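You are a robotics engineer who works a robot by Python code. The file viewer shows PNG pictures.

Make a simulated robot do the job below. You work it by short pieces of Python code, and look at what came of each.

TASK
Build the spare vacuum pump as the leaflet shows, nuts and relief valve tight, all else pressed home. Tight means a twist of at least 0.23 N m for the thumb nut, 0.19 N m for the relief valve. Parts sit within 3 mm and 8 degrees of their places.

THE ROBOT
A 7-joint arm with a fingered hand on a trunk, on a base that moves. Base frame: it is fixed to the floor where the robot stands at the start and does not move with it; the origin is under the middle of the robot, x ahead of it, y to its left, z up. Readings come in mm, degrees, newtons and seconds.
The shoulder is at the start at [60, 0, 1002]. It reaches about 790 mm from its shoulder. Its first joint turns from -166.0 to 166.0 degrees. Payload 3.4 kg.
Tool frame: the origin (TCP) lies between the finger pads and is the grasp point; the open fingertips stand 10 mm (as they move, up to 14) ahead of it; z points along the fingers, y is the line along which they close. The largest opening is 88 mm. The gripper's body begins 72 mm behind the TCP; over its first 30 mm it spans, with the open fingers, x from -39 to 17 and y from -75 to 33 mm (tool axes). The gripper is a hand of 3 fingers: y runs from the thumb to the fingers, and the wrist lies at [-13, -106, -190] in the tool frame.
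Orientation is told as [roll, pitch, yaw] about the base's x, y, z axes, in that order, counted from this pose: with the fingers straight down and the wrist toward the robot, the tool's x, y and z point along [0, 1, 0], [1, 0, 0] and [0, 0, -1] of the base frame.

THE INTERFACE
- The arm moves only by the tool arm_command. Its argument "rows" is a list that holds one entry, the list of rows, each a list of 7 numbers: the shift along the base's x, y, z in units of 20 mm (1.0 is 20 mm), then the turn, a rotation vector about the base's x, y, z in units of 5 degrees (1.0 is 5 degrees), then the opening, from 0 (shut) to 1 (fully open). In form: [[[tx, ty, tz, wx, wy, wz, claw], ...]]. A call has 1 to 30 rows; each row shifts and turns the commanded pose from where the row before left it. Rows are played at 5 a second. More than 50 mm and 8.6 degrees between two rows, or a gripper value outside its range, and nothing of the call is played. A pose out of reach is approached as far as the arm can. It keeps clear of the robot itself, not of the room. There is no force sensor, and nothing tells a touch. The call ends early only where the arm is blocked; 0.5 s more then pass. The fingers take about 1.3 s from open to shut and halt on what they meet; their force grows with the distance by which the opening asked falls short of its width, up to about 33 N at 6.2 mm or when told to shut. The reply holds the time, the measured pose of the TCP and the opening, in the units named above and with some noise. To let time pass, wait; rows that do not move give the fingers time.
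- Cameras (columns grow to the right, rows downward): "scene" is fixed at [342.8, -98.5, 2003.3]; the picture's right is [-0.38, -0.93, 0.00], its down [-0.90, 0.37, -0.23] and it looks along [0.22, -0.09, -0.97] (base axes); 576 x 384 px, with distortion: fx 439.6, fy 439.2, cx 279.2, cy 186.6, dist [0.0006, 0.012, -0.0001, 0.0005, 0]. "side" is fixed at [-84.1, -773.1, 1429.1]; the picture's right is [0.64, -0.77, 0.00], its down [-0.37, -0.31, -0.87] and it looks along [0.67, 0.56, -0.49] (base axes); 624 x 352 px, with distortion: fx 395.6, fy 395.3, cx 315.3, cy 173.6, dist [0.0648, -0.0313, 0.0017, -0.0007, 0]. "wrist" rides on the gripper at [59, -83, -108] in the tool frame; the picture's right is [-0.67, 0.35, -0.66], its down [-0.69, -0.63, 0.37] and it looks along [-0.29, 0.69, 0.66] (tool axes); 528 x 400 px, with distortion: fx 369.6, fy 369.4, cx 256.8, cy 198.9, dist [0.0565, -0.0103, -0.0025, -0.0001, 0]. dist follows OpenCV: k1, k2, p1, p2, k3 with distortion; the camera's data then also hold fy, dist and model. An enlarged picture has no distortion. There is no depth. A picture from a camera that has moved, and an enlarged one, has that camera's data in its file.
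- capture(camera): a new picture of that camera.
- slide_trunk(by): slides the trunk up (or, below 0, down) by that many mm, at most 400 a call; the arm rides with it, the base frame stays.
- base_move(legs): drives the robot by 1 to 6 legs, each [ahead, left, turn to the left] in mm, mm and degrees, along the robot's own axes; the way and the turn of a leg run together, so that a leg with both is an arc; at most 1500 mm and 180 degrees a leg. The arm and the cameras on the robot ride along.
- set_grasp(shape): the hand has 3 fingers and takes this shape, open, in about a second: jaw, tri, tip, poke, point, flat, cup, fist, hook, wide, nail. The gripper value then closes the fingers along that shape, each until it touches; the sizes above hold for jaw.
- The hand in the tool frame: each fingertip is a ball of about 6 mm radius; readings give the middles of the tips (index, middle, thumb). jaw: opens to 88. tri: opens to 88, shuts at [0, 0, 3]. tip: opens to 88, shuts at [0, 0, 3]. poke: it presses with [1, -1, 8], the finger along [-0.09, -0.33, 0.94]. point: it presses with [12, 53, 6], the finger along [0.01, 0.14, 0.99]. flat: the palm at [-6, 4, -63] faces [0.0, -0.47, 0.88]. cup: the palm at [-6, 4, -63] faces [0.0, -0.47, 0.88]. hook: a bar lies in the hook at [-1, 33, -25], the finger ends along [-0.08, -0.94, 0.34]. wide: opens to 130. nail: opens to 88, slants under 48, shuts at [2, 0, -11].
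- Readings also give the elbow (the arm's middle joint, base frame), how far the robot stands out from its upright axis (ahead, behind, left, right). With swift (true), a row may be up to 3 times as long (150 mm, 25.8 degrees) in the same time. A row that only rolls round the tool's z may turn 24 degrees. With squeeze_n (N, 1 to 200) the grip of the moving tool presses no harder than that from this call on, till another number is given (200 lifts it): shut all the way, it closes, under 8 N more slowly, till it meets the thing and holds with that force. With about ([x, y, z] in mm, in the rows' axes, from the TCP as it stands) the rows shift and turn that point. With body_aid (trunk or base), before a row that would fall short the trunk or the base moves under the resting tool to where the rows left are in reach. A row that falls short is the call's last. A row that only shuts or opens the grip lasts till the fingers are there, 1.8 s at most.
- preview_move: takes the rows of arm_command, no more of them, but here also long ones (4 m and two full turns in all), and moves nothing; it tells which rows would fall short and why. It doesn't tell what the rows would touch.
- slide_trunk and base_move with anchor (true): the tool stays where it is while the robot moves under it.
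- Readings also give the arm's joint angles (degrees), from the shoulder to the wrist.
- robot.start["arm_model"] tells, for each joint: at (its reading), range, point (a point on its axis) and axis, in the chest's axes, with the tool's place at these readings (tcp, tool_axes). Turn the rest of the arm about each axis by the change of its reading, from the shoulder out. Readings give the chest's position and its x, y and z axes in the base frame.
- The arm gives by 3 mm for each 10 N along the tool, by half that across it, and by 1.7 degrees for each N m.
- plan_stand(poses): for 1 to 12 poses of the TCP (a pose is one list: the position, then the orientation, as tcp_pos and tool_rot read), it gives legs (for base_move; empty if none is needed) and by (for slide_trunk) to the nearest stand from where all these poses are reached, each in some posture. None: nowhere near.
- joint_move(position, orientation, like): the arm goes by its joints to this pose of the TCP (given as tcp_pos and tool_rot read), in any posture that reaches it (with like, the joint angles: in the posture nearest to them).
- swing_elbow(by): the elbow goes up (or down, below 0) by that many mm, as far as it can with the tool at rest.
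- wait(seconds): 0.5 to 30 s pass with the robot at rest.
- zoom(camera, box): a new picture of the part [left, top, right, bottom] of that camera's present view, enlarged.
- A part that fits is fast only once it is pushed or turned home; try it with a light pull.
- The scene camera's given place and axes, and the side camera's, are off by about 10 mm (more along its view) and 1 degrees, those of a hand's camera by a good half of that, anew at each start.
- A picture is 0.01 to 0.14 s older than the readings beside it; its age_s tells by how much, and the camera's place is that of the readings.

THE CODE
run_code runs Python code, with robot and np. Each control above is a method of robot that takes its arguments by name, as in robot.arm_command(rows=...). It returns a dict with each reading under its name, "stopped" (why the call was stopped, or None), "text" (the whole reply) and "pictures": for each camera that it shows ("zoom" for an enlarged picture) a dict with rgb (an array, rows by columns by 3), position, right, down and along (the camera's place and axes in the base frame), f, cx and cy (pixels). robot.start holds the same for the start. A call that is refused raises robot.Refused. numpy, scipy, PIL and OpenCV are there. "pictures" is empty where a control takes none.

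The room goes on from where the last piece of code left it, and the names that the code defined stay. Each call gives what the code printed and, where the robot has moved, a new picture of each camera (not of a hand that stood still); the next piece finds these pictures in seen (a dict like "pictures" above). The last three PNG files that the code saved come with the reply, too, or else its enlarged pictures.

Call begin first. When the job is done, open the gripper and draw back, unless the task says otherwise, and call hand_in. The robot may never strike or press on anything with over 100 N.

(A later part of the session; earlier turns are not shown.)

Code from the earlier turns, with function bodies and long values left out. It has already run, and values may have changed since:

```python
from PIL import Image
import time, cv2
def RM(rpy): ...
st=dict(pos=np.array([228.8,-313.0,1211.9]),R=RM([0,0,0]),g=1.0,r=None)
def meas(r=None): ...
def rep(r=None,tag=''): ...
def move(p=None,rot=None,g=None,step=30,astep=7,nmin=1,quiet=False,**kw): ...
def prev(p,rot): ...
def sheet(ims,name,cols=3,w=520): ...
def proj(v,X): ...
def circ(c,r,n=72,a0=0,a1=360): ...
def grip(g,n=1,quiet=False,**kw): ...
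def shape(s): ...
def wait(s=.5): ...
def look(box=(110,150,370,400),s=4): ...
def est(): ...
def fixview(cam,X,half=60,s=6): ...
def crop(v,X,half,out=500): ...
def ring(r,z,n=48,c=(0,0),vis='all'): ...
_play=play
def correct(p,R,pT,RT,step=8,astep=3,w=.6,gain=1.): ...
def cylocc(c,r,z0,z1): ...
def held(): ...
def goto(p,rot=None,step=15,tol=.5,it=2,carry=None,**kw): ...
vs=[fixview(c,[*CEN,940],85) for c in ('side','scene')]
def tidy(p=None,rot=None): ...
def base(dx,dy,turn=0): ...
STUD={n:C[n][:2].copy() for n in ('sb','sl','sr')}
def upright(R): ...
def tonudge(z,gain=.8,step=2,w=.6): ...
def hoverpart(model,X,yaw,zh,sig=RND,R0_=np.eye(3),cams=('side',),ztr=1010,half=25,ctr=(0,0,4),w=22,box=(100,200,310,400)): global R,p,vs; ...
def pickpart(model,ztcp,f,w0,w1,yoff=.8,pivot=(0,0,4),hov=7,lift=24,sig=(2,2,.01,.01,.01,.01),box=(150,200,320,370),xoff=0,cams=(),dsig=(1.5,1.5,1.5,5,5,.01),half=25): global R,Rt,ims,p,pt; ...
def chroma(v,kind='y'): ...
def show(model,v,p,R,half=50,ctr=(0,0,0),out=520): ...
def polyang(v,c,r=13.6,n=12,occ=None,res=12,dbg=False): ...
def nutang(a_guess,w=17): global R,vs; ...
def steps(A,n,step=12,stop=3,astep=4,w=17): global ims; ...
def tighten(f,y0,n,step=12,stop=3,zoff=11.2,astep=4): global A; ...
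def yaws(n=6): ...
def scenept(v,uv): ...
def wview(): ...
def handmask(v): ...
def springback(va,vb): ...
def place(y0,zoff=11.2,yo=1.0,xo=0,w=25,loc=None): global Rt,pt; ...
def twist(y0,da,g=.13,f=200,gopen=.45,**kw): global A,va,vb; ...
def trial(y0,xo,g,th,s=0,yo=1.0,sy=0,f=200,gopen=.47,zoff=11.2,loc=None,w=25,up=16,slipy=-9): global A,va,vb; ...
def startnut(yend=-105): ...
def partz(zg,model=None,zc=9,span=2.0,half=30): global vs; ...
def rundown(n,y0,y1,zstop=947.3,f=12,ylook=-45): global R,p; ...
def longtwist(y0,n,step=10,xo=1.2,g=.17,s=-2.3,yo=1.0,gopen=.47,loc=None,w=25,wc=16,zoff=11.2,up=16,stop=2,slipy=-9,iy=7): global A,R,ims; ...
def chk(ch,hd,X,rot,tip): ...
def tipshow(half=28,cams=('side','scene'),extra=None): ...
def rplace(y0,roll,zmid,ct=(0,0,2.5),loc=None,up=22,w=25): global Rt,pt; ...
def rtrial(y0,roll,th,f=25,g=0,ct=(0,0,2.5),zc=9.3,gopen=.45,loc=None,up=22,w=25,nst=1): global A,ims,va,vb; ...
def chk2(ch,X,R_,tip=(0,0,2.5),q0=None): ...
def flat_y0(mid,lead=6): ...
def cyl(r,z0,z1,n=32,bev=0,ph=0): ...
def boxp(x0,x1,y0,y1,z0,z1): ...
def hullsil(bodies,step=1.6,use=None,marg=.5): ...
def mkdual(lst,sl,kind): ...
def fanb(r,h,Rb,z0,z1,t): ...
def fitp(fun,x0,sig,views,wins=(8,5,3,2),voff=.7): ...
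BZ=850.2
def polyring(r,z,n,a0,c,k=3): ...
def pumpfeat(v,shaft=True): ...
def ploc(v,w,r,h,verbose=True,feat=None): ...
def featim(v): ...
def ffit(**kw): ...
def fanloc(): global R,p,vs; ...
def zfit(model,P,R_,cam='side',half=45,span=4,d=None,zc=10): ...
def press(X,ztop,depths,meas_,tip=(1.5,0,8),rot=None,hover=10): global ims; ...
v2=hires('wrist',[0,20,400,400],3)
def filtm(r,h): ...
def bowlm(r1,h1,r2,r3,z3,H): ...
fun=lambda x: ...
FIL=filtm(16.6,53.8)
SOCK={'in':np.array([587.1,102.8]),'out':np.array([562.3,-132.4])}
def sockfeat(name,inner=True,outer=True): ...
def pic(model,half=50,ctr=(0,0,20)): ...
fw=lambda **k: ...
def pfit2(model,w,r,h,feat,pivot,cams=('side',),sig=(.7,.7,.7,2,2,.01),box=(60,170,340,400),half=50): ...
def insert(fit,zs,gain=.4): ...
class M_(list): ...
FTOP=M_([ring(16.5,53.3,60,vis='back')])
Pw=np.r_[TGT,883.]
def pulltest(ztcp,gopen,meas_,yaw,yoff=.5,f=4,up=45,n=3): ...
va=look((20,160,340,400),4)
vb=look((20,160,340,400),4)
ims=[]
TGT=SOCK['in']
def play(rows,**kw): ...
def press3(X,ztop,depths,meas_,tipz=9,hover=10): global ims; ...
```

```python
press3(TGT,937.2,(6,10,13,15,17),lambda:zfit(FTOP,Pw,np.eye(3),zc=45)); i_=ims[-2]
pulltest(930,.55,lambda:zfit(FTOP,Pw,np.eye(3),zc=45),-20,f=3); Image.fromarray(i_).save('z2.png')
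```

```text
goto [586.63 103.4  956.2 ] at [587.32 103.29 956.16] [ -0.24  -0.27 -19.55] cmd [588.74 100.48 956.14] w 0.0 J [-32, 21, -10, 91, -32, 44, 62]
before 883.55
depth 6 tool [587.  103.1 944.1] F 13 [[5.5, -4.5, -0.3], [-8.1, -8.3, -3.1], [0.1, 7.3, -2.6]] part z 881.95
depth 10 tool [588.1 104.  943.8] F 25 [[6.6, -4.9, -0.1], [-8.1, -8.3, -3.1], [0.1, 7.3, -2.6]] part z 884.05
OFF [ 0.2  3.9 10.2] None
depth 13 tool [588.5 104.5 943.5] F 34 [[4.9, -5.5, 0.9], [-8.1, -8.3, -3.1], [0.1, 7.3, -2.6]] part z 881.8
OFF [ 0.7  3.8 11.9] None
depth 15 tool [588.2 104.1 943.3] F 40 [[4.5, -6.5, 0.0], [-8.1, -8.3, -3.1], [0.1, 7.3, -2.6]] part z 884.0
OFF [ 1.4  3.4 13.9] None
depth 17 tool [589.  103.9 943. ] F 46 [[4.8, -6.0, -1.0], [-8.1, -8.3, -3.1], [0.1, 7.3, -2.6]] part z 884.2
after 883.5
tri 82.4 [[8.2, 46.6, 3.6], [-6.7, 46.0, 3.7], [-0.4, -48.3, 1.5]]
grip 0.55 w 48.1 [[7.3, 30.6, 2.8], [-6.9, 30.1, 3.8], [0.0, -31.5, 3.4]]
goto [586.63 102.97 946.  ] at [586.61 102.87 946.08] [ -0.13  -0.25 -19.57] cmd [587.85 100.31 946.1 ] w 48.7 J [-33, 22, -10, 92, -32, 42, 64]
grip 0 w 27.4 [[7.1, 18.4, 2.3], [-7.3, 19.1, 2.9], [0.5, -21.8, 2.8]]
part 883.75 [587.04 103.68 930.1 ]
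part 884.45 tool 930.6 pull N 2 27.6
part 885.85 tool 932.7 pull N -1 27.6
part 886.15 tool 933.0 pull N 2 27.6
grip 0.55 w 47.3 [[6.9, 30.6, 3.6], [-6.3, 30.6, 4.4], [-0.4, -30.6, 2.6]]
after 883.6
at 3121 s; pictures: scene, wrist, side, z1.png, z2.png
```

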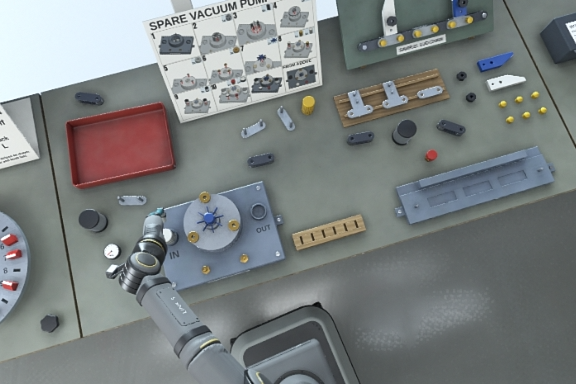

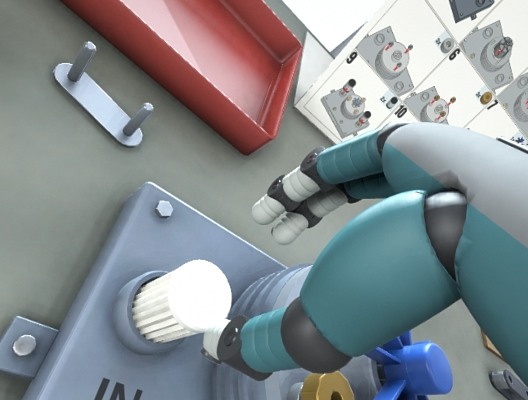

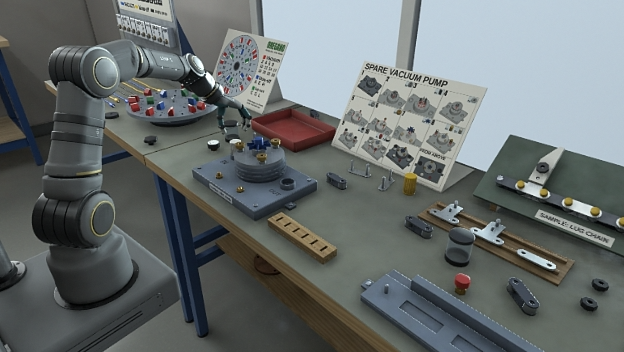

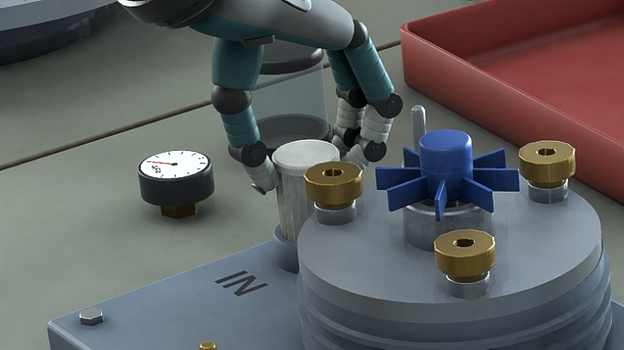

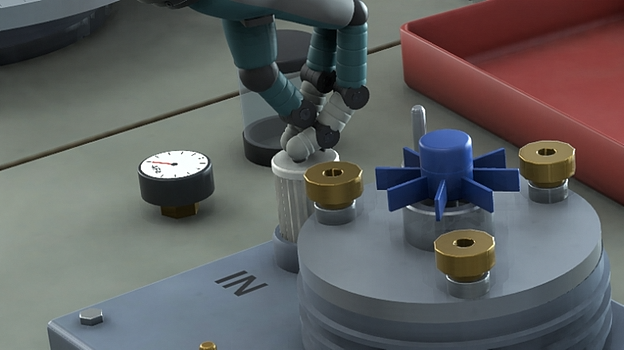

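```python
tidy([540,-60,1120]); base(0,-280); base(98,0); print(prev([793,-373,900],[0,0,-40]))
grip(.6); YEL=mkdual([],[hullsil([cyl(16.6,0,54.5,bev=.6)],step=2.2)],'y')
hoverpart(FIL,[793,-373,BZ],-40,945,sig=(4,4,.01,.01,.01,.01),half=45,ctr=(0,0,27),w=31,box=(60,160,330,400),ztr=1020)
```

```text
t 3124.4 pos [ 538.3  -56.9 1119.8] rot [-0.1, -0.3, 0.4] err [ 0.48 -0.03  0.74] [-0.    0.03  0.14] w 47.6 J [-12, -2, -15, 89, 2, 55, -4] stop None
chest [37.4, -331.9, 1001.7] [35.2, -330.9, 0.3] tcp [ 538.72 -335.98 1119.31]
chest [132.7, -330.5, 1002.2] [135.9, -329.8, 0.6] tcp [ 634.73 -335.48 1119.81]
every row is in reach
fingertips at the last pose, as now bent (base frame): [[822.0, -387.0, 896.0], [813.0, -397.0, 896.0], [771.0, -353.0, 897.0]]
grip 0.6 w 52.0 [[7.3, 31.5, 4.4], [-7.3, 32.6, 4.5], [0.3, -32.3, 2.2]]
 t 3133.5 pos [ 794.7 -373.1  943.5] rot [-0.1, -0.2, -40.0] err [ 1.7 -0.1 -1.5] [-0.21 -0.09 -0.  ] w 51.9 J [-14, 44, -23, 60, -10, 49, 47] stop None
fit [ 794.08 -372.71  850.2 ] rpy [-0. -0. -0.] inl [(38, 57)]
at 3134 s; pictures: scene, wrist, side, z1.png
```

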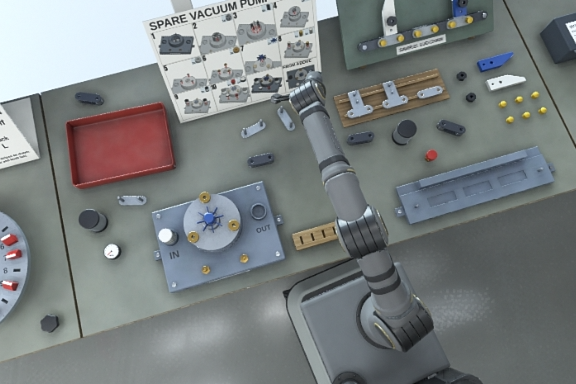

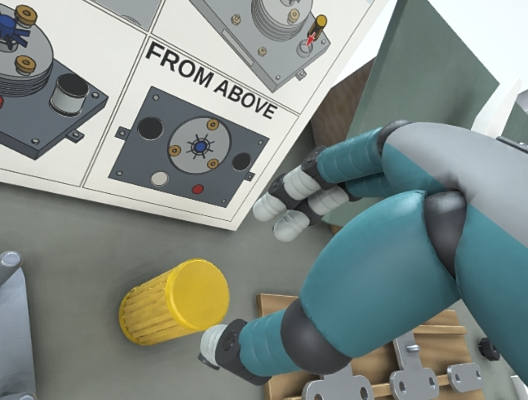

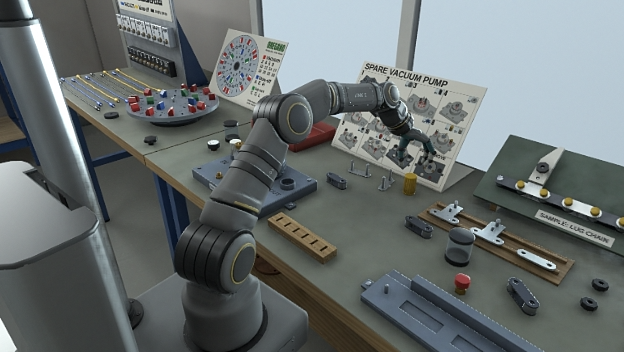

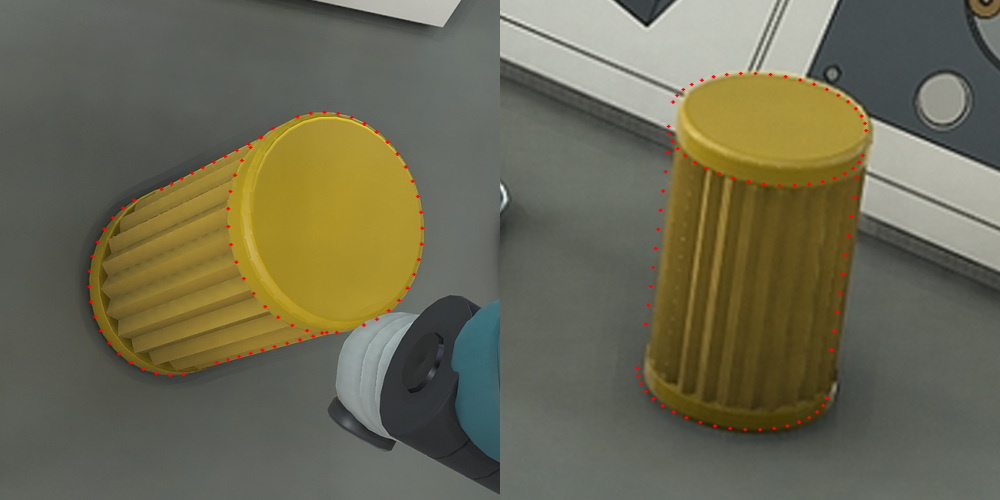

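```python
fun=lambda x:([hullsil([cyl(x[2],0,x[3],bev=.6)])],np.array([x[0],x[1],x[4]]),np.eye(3))
fitp(fun,[794.1,-373,16.6,54,BZ],[2,2,1,2,.3],[chroma(k,'y') for k in vs],voff=1.)
pickpart(FIL,BZ+48,8,31,21,yoff=.5,pivot=(0,0,45),hov=18,lift=30,box=(100,170,330,400),cams=('side',),dsig=(1.5,1.5,1.5,5,5,.01),half=45)
```

```text
fitp [ 793.99 -374.1    16.73   55.27  850.15] off [-0.  -0.3 -0.2  0.4] [(27, 33), (106, 110)]
goto [ 793.69 -372.39  916.2 ] at [ 793.28 -372.81  916.47] [ -0.1   -0.14 -40.12] cmd [ 792.06 -372.48  917.68] w 51.9 J [-15, 46, -23, 64, -11, 45, 48]
  centre [-0.99  0.16] z 850.2
  centre [0.22 0.55] z 850.2
 t 3139.8 pos [ 791.7 -372.5  898.4] rot [-0.1, -0.2, -40.0] err [ 0.44 -0.15 -1.18] [-0.21 -0.09 -0.  ] w 51.9 J [-15, 46, -24, 66, -11, 42, 50] stop None
grip 0 w 25.4 [[8.3, 17.7, 4.2], [-6.9, 17.1, 4.5], [0.1, -21.5, 1.7]]
fit [ 791.86 -371.41  881.79] rpy [-0.41 -1.36 -0.02] inl [(34, 42), (33, 58)]
   in tool [ 0.39 -0.37 48.02] axis [-0.01 -0.02 -1.  ] tool [ 791.82 -371.82  929.8 ] w 26.3 [[7.5, 16.6, 3.3], [-7.9, 16.5, 3.0], [-0.1, -21.7, 2.0]] dz 0.2
at 3145 s; pictures: scene, wrist, side, z1.png
```

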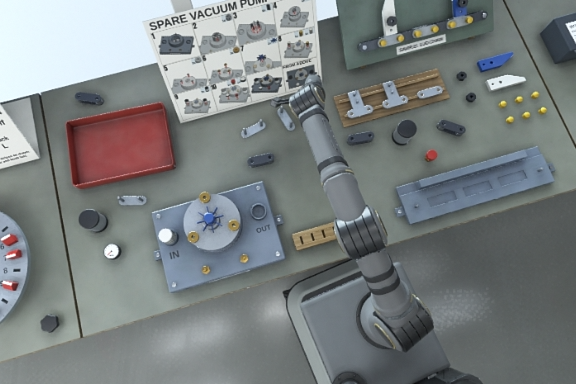

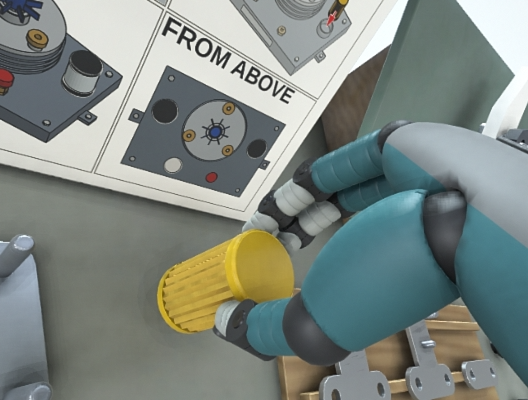

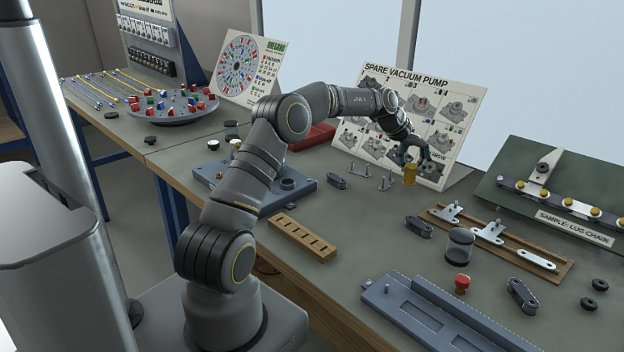

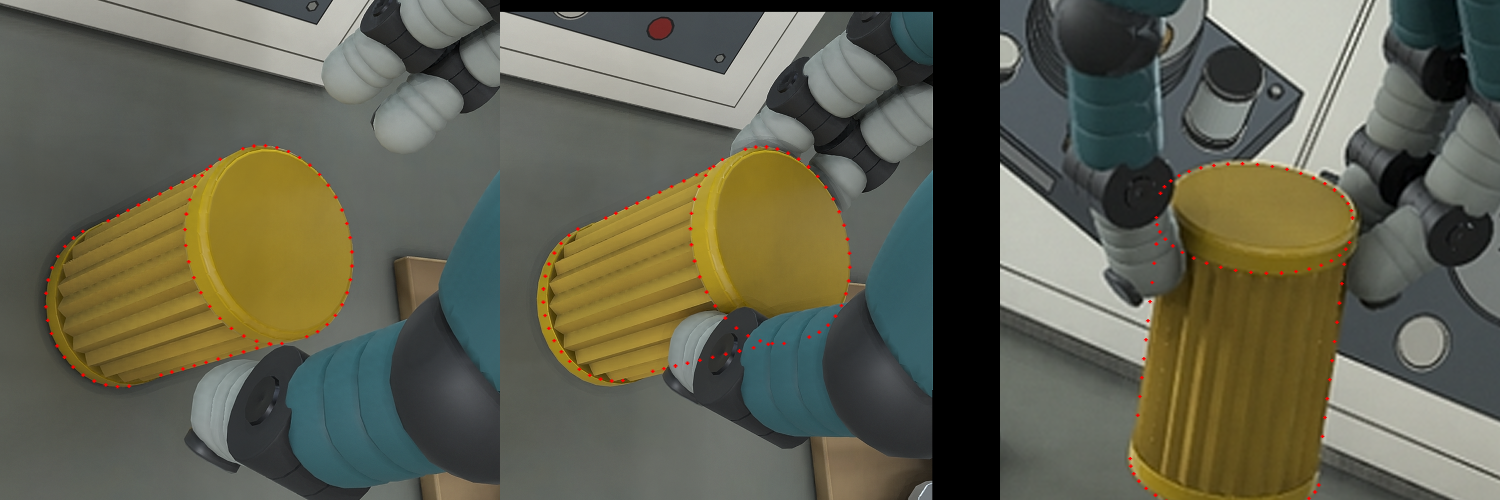

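```python
YEL=mkdual([],[hullsil([cyl(16.6,0,55,bev=.6)],step=2.0)],'y')
move(st['pos']+[-20,0,40],step=10,quiet=True); move([660,-340,1050],[0,0,-20],step=20); base(-75,0); base(0,130)
TGT=SOCK['out']; move([*TGT,1040],[0,0,-30],step=20); p,R=held(); correct(p,R,[*TGT,925],upright(R),step=12); rep()
EXO=[cylocc(SOCK['out'],20.5,882,897.3),cylocc(SOCK['in'],20.5,882,897.3),cylocc(STUD['sl'],14.5,947,961),cylocc(STUD['sr'],14.5,947,961)]
fy=lambda **k:pfit2(YEL,21,[17.5],[(0,55)],sockfeat('out'),(0,0,40),**k)
fy(sig=(1.5,1.5,1.5,3,3,.01)); fy(); pic(YEL)
```

```text
t 3148.5 pos [ 660.2 -340.  1050.9] rot [-0.1, 0.1, -19.8] err [ 0.2 -0.   0.9] [-0.06  0.13  0.2 ] w 26.4 J [-21, 4, -20, 96, -16, 47, 29] stop None
chest [58.2, -331.9, 1002.1] [57.3, -332.7, 0.3] tcp [ 586.44 -340.59 1049.5 ]
chest [58.8, -198.4, 1001.0] [57.5, -198.4, 0.5] tcp [ 586.56 -208.4  1049.07]
 t 3154.0 pos [ 562.4 -132.7 1040.2] rot [-0.1, -0.2, -29.8] err [ 0.1 -0.3  0.2] [-0.19 -0.12  0.2 ] w 25.9 J [-31, 4, -14, 98, -31, 56, 59] stop None
 t 3156.4 pos [ 562.5 -132.   972.5] rot [-0.5, 1.1, -29.8] err [-1.38  0.54  0.81] [-0.07 -0.22  0.21] w 25.9 J [-30, 8, -14, 106, -34, 46, 65] stop None
fit [ 560.65 -130.08  924.35] rpy [ 1.41  0.6  10.26] inl [(33, 47), (51, 75)]
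   in tool [ 1.47 -2.23 48.09] axis [-0.02  0.   -1.  ] tool [ 562.9  -132.71  972.39] w 25.9 [[7.5, 16.6, 3.3], [-8.3, 16.6, 4.9], [-0.1, -21.7, 2.0]] dz 0.7
   off [-1.65  2.32] z 924.4 axis [ 0.01 -0.02]
fit [ 560.66 -130.1   924.34] rpy [ 1.37  0.54 10.26] inl [(34, 49), (50, 75)]
   in tool [ 1.46 -2.22 48.08] axis [-0.02  0.   -1.  ] tool [ 562.9  -132.71  972.36] w 25.9 [[7.5, 16.6, 3.3], [-8.3, 16.6, 4.9], [-0.1, -21.7, 2.0]] dz 0.7
   off [-1.64  2.3 ] z 924.3 axis [ 0.01 -0.02]
at 3156 s; pictures: scene, wrist, side, z1.png
```

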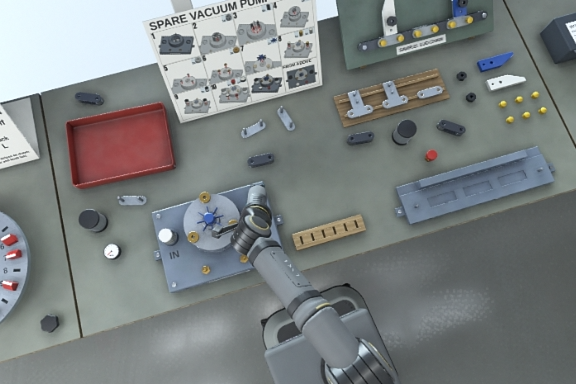

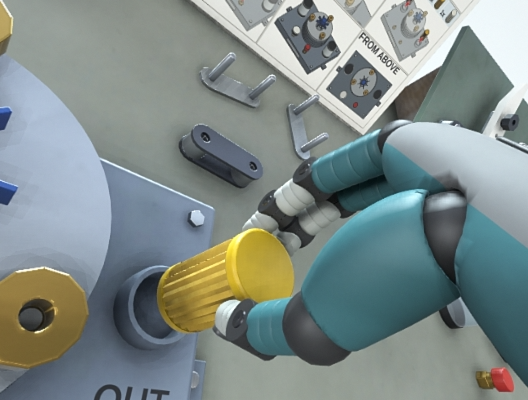

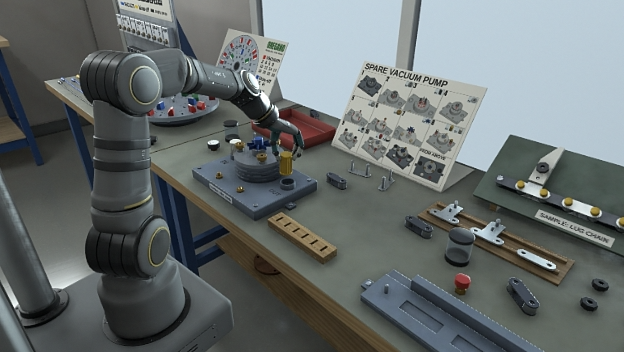

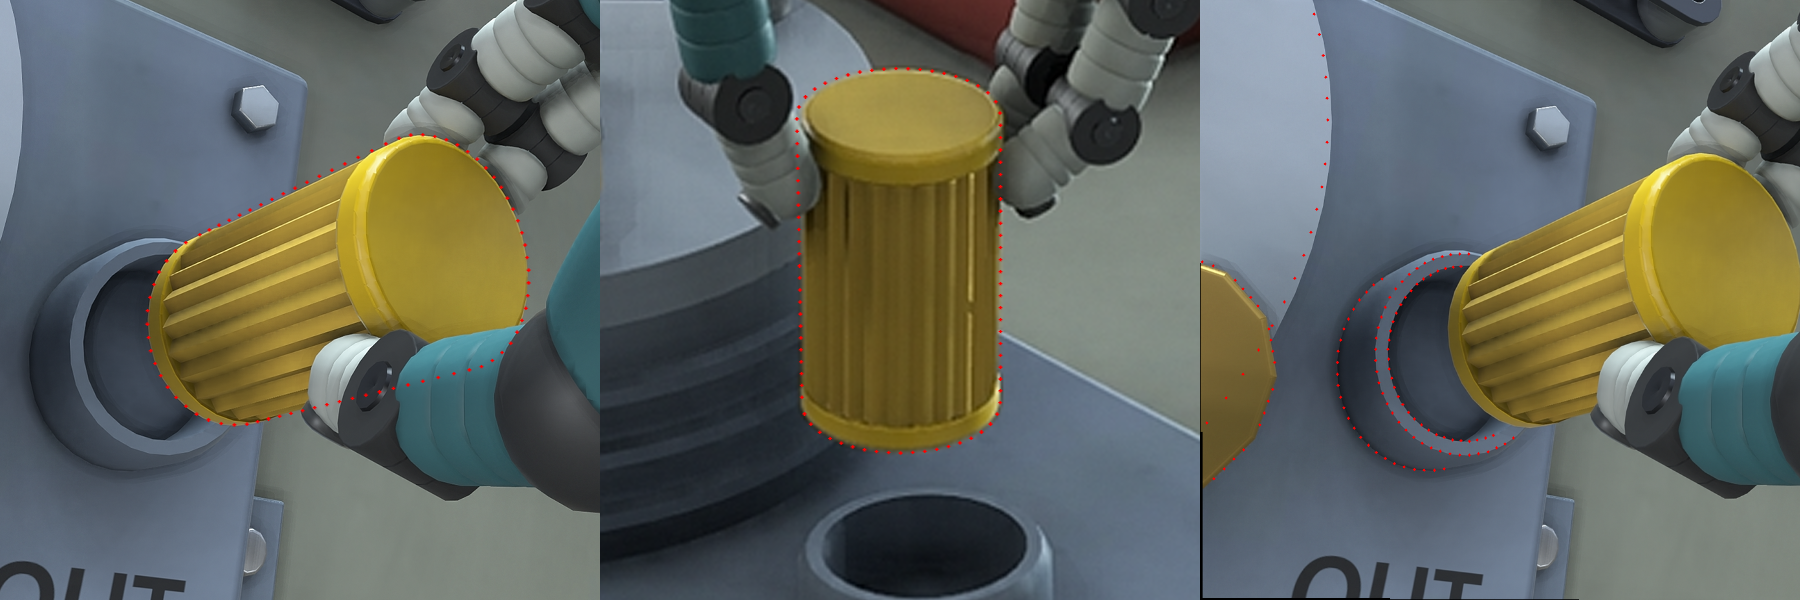

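```python
YEL=mkdual([],[hullsil([cyl(16.6,0,4.2,bev=.6),cyl(15.7,4,51),cyl(16.6,50.8,55,bev=.6)],step=2.0,marg=.1)],'y')
fy(); correct(p,R,[*TGT,910],upright(R),step=5); fy(); tonudge(900.5,.8,step=3); fy()
for i in range(2):
    if np.linalg.norm(p[:2]-TGT)>.5: tonudge(900,.7); fy()
pic(YEL)
```

```text
fit [ 560.61 -130.09  924.55] rpy [ 0.96  0.54 10.26] inl [(34, 45), (30, 54)]
   in tool [ 1.44 -2.27 47.87] axis [-0.01 -0.   -1.  ] tool [ 562.9  -132.71  972.37] w 25.9 [[7.5, 16.6, 3.3], [-8.3, 16.6, 4.9], [-0.1, -21.7, 2.0]] dz 0.7
   off [-1.69  2.31] z 924.5 axis [ 0.01 -0.02]
fit [ 562.71 -132.36  909.26] rpy [-0.86  0.48 10.27] inl [(38, 45), (36, 62)]
   in tool [ 0.85 -1.6  48.69] axis [ 0.   -0.01 -1.  ] tool [ 564.5  -133.53  957.94] w 23.9 [[6.8, 16.4, 4.0], [-8.3, 16.6, 4.9], [1.1, -23.3, 3.0]] dz 0.7
   off [0.41 0.04] z 909.3 axis [0.01 0.02]
fit [ 561.99 -133.08  900.63] rpy [-0.38  0.97 10.29] inl [(39, 45), (41, 65)]
   in tool [ 0.26 -2.1  48.63] axis [ 0. -0. -1.] tool [ 564.51 -133.99  949.23] w 24.9 [[6.8, 16.4, 4.0], [-8.3, 16.6, 4.9], [-1.2, -22.2, 2.6]] dz 0.8
   off [-0.31 -0.68] z 900.6 axis [0.02 0.01]
fit [ 561.62 -132.22  900.29] rpy [-0.22  1.01 10.31] inl [(34, 44), (42, 64)]
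   in tool [ 0.28 -2.04 48.76] axis [-0. -0. -1.] tool [ 564.11 -133.11  949.03] w 24.9 [[6.8, 16.4, 4.0], [-8.3, 16.6, 4.9], [-1.2, -22.2, 2.6]] dz 1.2
   off [-0.68  0.18] z 900.3 axis [0.02 0.01]
fit [ 562.24 -131.96  899.99] rpy [-0.33  1.03 10.3 ] inl [(34, 46), (46, 67)]
   in tool [ 0.25 -2.08 48.69] axis [ 0. -0. -1.] tool [ 564.77 -132.83  948.65] w 24.9 [[6.8, 16.4, 4.0], [-8.3, 16.6, 4.9], [-1.2, -22.2, 2.6]] dz 1.1
   off [-0.06  0.44] z 900.0 axis [0.02 0.01]
at 3162 s; pictures: scene, wrist, side, z1.png
```

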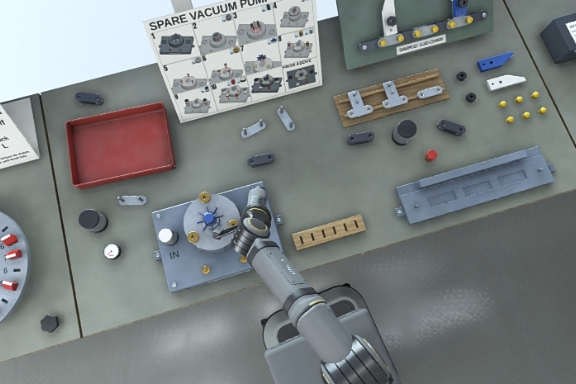

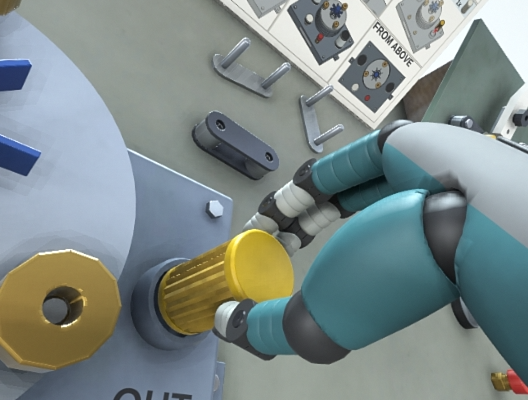

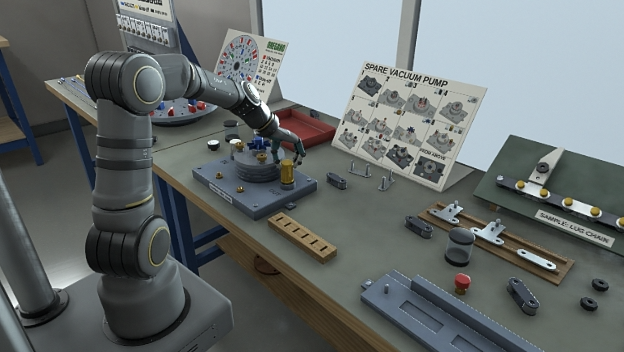

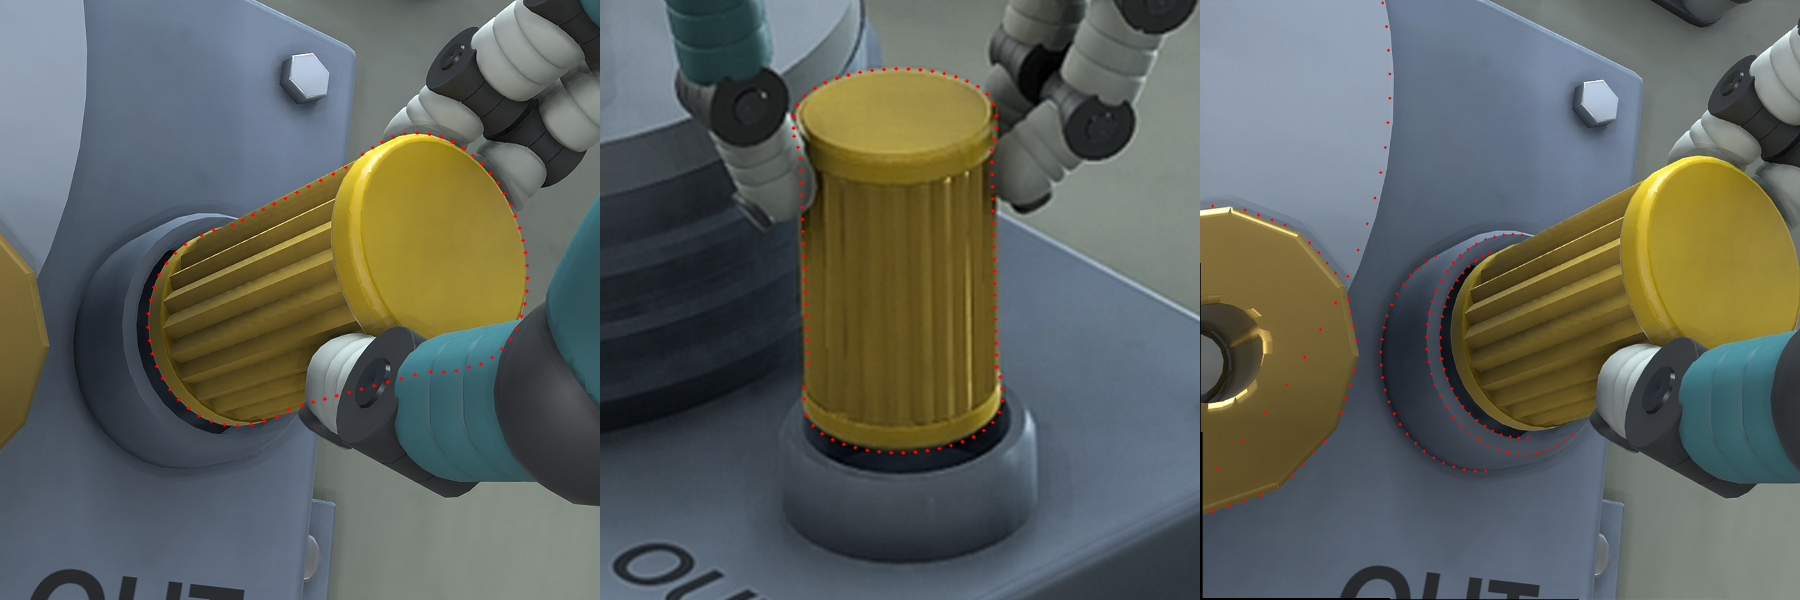

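```python
move(st['pos']+[.2,-.4,0],quiet=True)
if insert(fy,(897,894.5,891,887.5,884.5,882)): tonudge(p[2]-2.5,.2); fy()
pic(YEL)
```

```text
fit [ 563.18 -132.06  896.53] rpy [-0.09  0.95 10.34] inl [(26, 31), (42, 66)]
   in tool [ 0.41 -2.09 48.73] axis [-0.  0. -1.] tool [ 565.64 -133.08  945.24] w 24.9 [[6.8, 16.4, 4.0], [-8.3, 16.6, 4.9], [-1.2, -22.2, 2.6]] dz 0.7
   off [0.88 0.34] z 896.5 axis [0.02 0.  ]
fit [ 562.1  -130.61  895.49] rpy [ 2.21  1.18 10.39] inl [(20, 30), (27, 41)]
   in tool [ 1.69 -3.22 48.56] axis [-0.03  0.03 -1.  ] tool [ 564.9  -133.26  944.03] w 24.9 [[6.8, 16.4, 4.0], [-8.3, 16.6, 4.9], [-1.2, -22.2, 2.6]] dz 1.5
   off [-0.2   1.79] z 895.5 axis [ 0.03 -0.03]
fit [ 561.31 -131.62  890.25] rpy [ 2.46  0.98 10.38] inl [(22, 28), (31, 42)]
   in tool [ 1.91 -3.1  48.59] axis [-0.04  0.03 -1.  ] tool [ 563.91 -134.44  938.82] w 24.9 [[6.8, 16.4, 4.0], [-8.3, 16.6, 4.9], [-1.2, -22.2, 2.6]] dz 0.8
   off [-0.99  0.78] z 890.2 axis [ 0.02 -0.04]
fit [ 563.84 -133.45  887.67] rpy [ 1.19 -0.51 10.32] inl [(18, 26), (37, 41)]
   in tool [ 1.87 -1.44 48.93] axis [-0.04 -0.   -1.  ] tool [ 565.01 -135.42  936.6 ] w 24.9 [[6.8, 16.4, 4.0], [-8.3, 16.6, 4.9], [-1.2, -22.2, 2.6]] dz 1.3
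   off [ 1.54 -1.05] z 887.7 axis [-0.01 -0.02]
fit [ 562.01 -131.85  885.61] rpy [ 2.74  1.12 10.36] inl [(19, 29), (27, 39)]
   in tool [ 1.83 -3.15 48.78] axis [-0.04  0.03 -1.  ] tool [ 564.68 -134.62  934.38] w 24.9 [[6.8, 16.4, 4.0], [-8.3, 16.6, 4.9], [-1.2, -22.2, 2.6]] dz 2.3
   off [-0.29  0.55] z 885.6 axis [ 0.03 -0.04]
fit [ 563.77 -133.51  882.16] rpy [ 0.52 -0.56 10.32] inl [(17, 26), (36, 39)]
   in tool [ 1.19 -0.66 49.14] axis [-0.03 -0.01 -1.  ] tool [ 564.59 -134.49  931.3 ] w 25.0 [[6.8, 16.4, 4.0], [-8.3, 16.6, 4.9], [-0.9, -23.0, 2.1]] dz 2.8
   off [ 1.47 -1.11] z 882.2 axis [-0.01 -0.01]
fit [ 564.   -133.7   881.93] rpy [-0.55 -1.03 10.36] inl [(20, 29), (33, 37)]
   in tool [ 1.4  -0.54 47.79] axis [-0.02 -0.03 -1.  ] tool [ 564.5  -134.84  929.73] w 25.5 [[6.7, 16.9, 2.3], [-8.5, 15.6, 3.9], [-0.4, -21.7, 1.8]] dz 3.8
   off [ 1.7 -1.3] z 881.9 axis [-0.02  0.01]
at 3172 s; pictures: scene, wrist, side, z1.png
```

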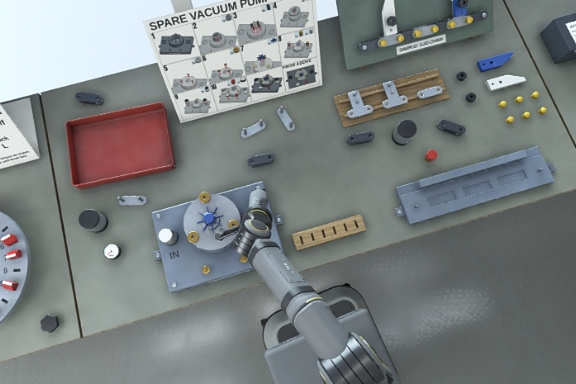

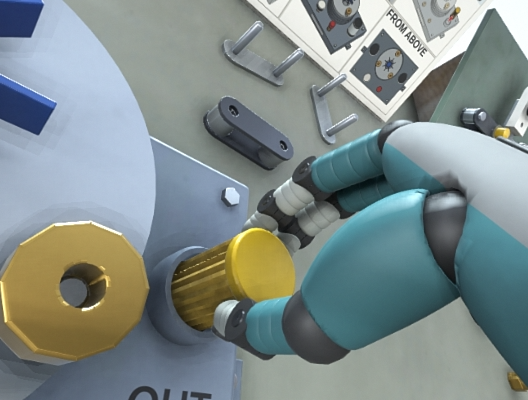

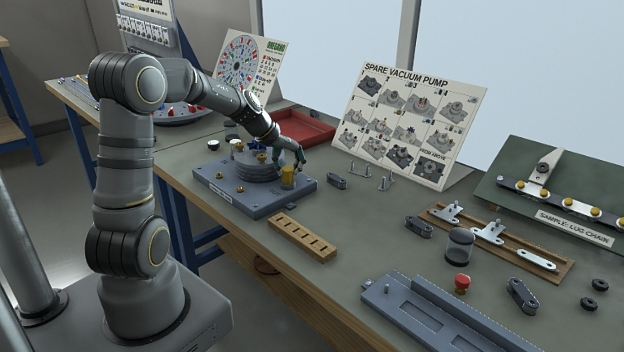

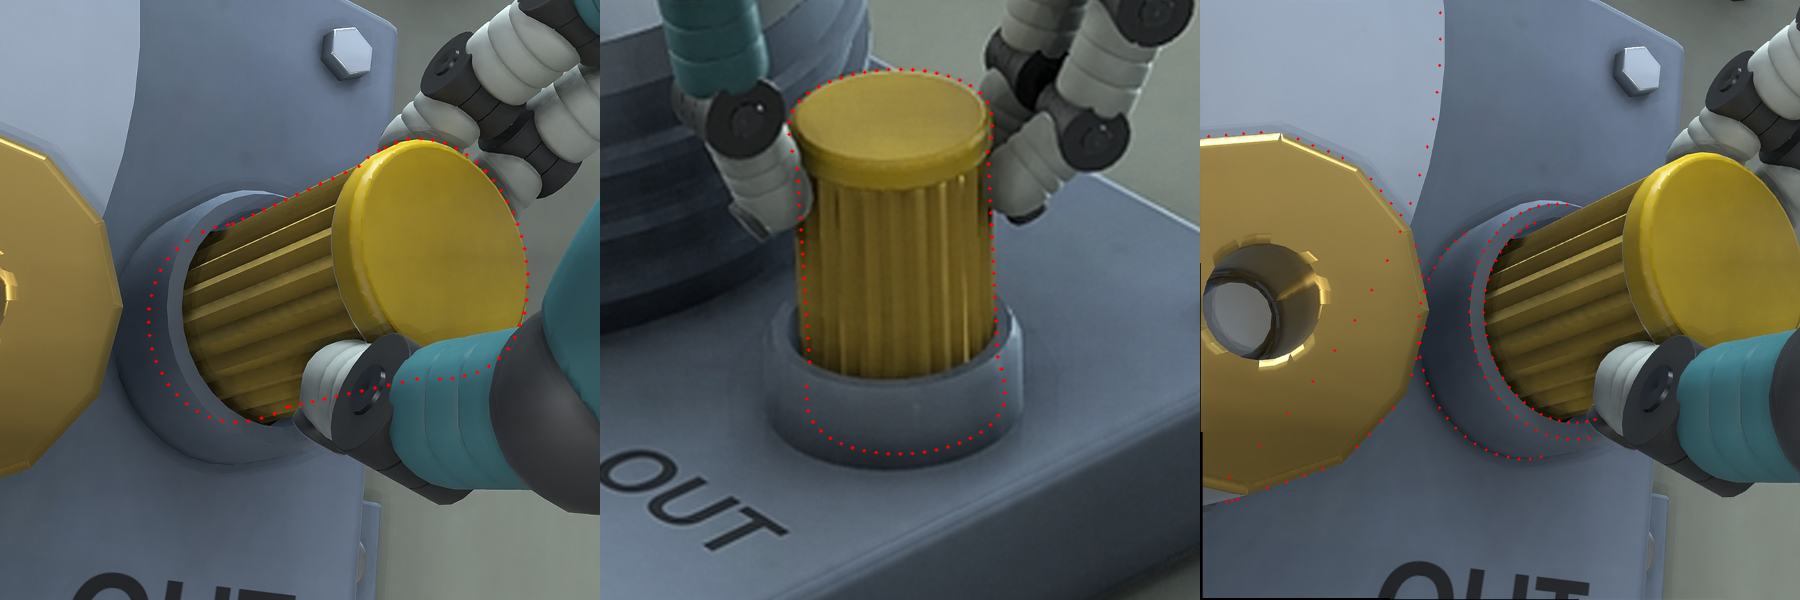

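```python
move(st['pos']+[0,0,2.5],quiet=True); grip(.55); wait(.5); move(st['pos']+[0,0,35],step=8,quiet=True); move([*TGT,1000],[0,0,-20],quiet=True); shape('poke'); wait(.5)
Py=np.r_[TGT,882.2]; YT=mkdual([],[ring(16.5,54.6,60,vis='back')],'y'); my=lambda:zfit(YT,Py,np.eye(3),zc=35)
press(TGT,937.2,(1,4,6),my)
pulltest(930,.55,my,-20,f=3)
```

```text
grip 0.55 w 47.8 [[7.7, 29.9, 3.0], [-6.9, 29.9, 3.6], [0.4, -30.9, 3.1]]
poke 0.0 [[1.6, 5.5, 3.9], [-7.9, -3.1, -34.9], [9.9, 1.6, -31.3]]
goto [ 561.79 -133.81  955.2 ] at [ 563.04 -134.55  954.9 ] [ -0.15   0.12 -20.17] cmd [ 562.44 -133.77  954.05] w 0.0 J [-28, 6, -14, 112, -33, 36, 57]
before 882.25
depth 1 tool z 946.5 F 8 tip [2.0, 0.4, 2.8] xy [ 563.1 -131.7] part z 882.15
depth 4 tool z 945.2 F 13 tip [1.8, -1.8, 1.2] xy [ 560.4 -131.1] part z 882.45
depth 6 tool z 945.0 F 19 tip [1.4, -2.0, 2.7] xy [ 560.3 -131.2] part z 882.45
after 882.7
tri 79.4 [[5.6, 45.1, 3.7], [-8.1, 44.5, 3.6], [0.3, -47.4, 1.8]]
grip 0.55 w 48.0 [[6.9, 29.7, 4.3], [-7.0, 30.2, 3.0], [0.4, -30.0, 3.1]]
goto [ 561.83 -132.23  946.  ] at [ 561.97 -132.03  945.89] [ -0.04   0.08 -20.23] cmd [ 561.47 -133.11  945.68] w 48.0 J [-28, 7, -14, 112, -34, 34, 59]
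grip 0 w 26.3 [[8.1, 19.1, 4.0], [-6.5, 18.9, 3.1], [1.0, -21.2, 3.2]]
part 882.8 [ 561.68 -132.46  930.59]
part 884.45 tool 932.1 pull N -1 27.2
part 885.4 tool 933.1 pull N -0 27.4
part 886.2 tool 933.3 pull N 3 27.4
grip 0.55 w 47.8 [[8.2, 29.8, 2.9], [-7.1, 30.0, 2.2], [-0.1, -30.5, 1.4]]
after 882.95
at 3210 s; pictures: scene, wrist, side, z1.png
```

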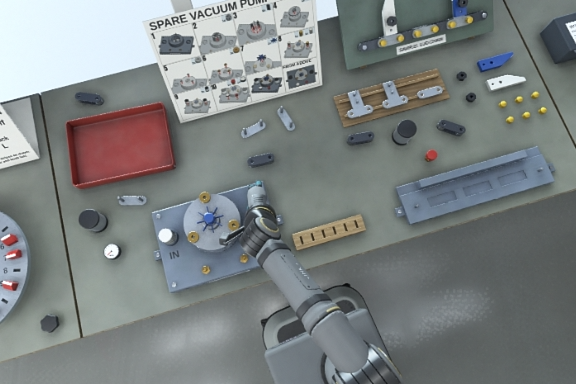

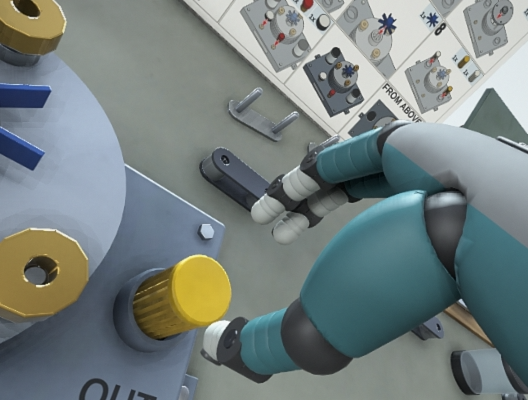

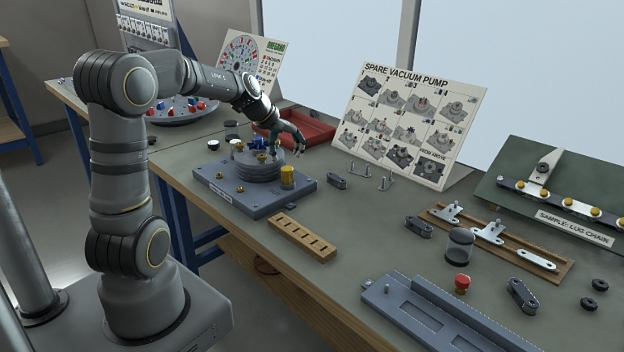

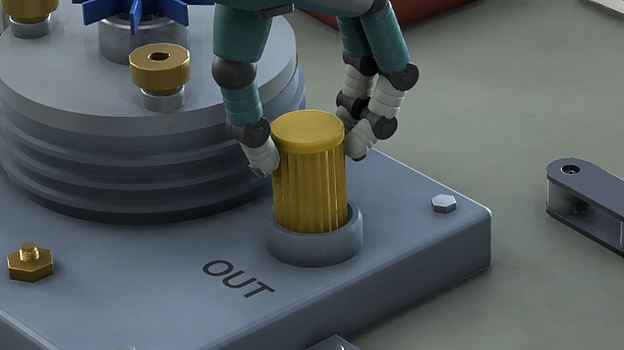

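```python
move([*TGT,1000],quiet=True); shape('poke'); wait(.5); press(TGT,937.2,(1,4,6),my)
move([*TGT,1030],quiet=True); TGT=SOCK['in']; move([*TGT,1030],[0,0,10],step=25); wait(.5); print(st['r']['elbow'])
press(TGT,937.2,(1,4,6),lambda:zfit(FTOP,Pw,np.eye(3),zc=45))
move([*TGT,1035],quiet=True); shape('tri'); move([570,-200,1050],[0,0,-20],step=25,quiet=True); print(prev([618,-584,908],[0,0,-35]))
```

```text
poke 0.3 [[0.8, 5.0, 4.4], [-6.9, -3.3, -36.6], [10.1, 0.9, -30.8]]
goto [ 561.79 -133.81  955.2 ] at [ 561.04 -133.82  953.85] [ -0.05   0.16 -20.19] cmd [ 561.71 -134.69  954.09] w 0.3 J [-27, 6, -13, 112, -33, 36, 57]
before 882.95
depth 1 tool z 946.0 F 6 tip [2.0, -2.0, 1.9] xy [ 561.5 -131.1] part z 882.85
depth 4 tool z 944.9 F 12 tip [2.2, -3.1, 2.1] xy [ 560.4 -130.8] part z 882.85
depth 6 tool z 945.5 F 21 tip [1.4, -1.8, 1.6] xy [ 560.6 -131.6] part z 882.85
after 882.55
 t 3226.5 pos [ 586.3  104.9 1030.5] rot [0.0, -0.1, 9.8] err [-0.8  2.1  0.5] [ 0.02 -0.1  -0.2 ] w 0.3 J [-35, 26, 2, 71, -21, 51, 36] stop None
[233.6, -115.6, 1219.4]
goto [587.36 101.32 955.2 ] at [587.36 101.91 955.07] [ 0.03 -0.02  9.69] cmd [587.72 100.08 953.54] w 0.3 J [-38, 28, -3, 82, -23, 39, 40]
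before 883.6
depth 1 tool z 945.9 F 6 tip [1.8, 1.2, 3.2] xy [587.7 101.3] part z 883.5
depth 4 tool z 944.6 F 11 tip [2.7, -0.7, 1.4] xy [585.7 102.2] part z 883.5
depth 6 tool z 944.2 F 17 tip [2.7, -0.7, 1.4] xy [587.5 101.9] part z 883.5
after 883.85
tri 79.3 [[6.1, 46.0, 2.4], [-8.4, 45.3, 4.1], [0.9, -47.3, 2.4]]
every row is in reach
fingertips at the last pose, as now bent (base frame): [[663.0, -606.0, 908.0], [656.0, -618.0, 906.0], [578.0, -555.0, 909.0]]
at 3244 s; pictures: scene, wrist, side, z1.png
```

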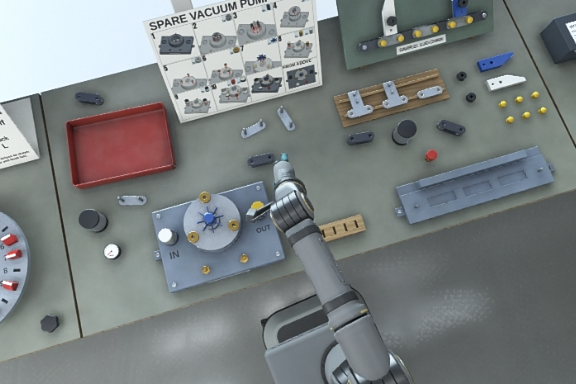

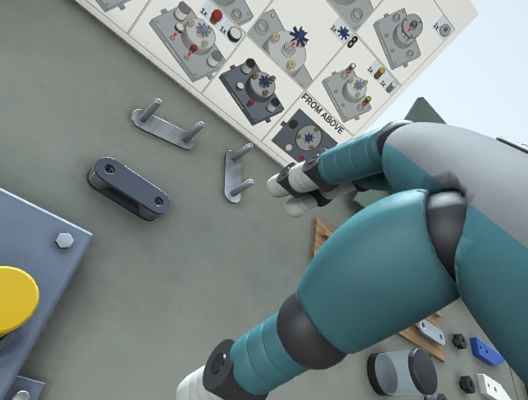

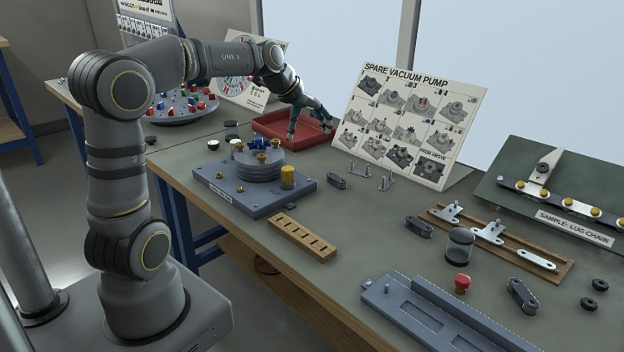

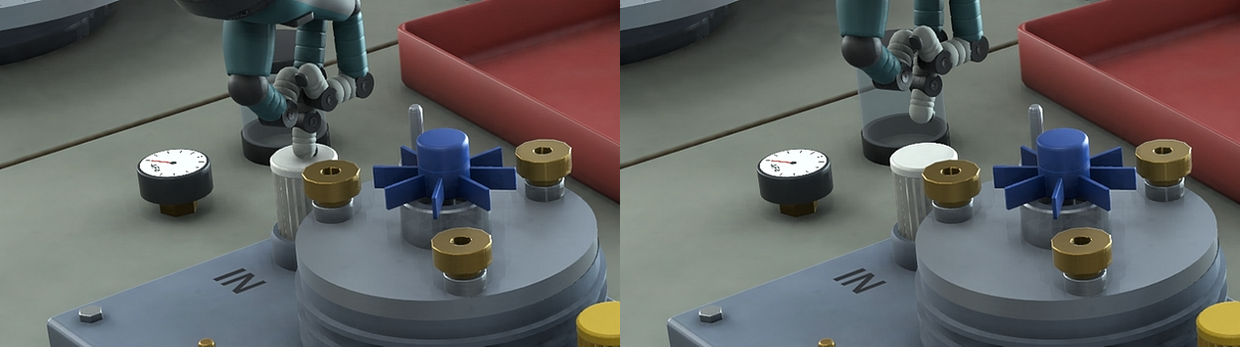

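```python
grip(.82); BOWL=bowlm(26.3,10.5,24.5,25.4,56.7,65)
move([618,-584,1020],[0,0,-35],step=25); move([618,-584,950],step=15); wait()
v3=look((40,140,340,400),4); d3=fixview('side',[618,-584,885],60)
fun=lambda x:(bowlm(*x[2:]),np.array([x[0],x[1],BZ]),np.eye(3))
xb=fitp(fun,[618.5,-583.5,26.5,10.5,24.5,25.4,56.7,65],[2,2,1,2,1.5,1.5,2,2],[v3,v2,d3],wins=(8,5,3,2))
sheet([show(bowlm(*xb[2:]),k,np.r_[xb[:2],BZ],np.eye(3),50,(0,0,33),700) for k in (v3,d3)],'z1.png',2,700)
```

```text
grip 0.82 w 72.7 [[7.1, 42.2, 2.9], [-6.9, 41.8, 3.8], [-0.5, -41.5, 2.7]]
 t 3249.4 pos [ 618.2 -585.2 1019.6] rot [0.1, 0.2, -34.9] err [ 0.2 -1.2 -0.4] [0.2  0.11 0.1 ] w 72.7 J [33, 51, -21, 33, 23, 61, -11] stop None
 t 3250.8 pos [ 618.4 -585.4  951.9] rot [0.0, 0.2, -34.8] err [ 0.4 -1.4  1.9] [0.11 0.16 0.2 ] w 72.7 J [30, 48, -20, 51, 24, 46, -15] stop None
fitp [ 617.52 -583.55   25.56   14.38   24.58   25.49   57.63   65.87] off [-0.1  0.2 -0.   0.1  0.4  0.3] [(27, 43), (21, 38), (61, 74)]
at 3251 s; pictures: scene, wrist, side, z1.png
```

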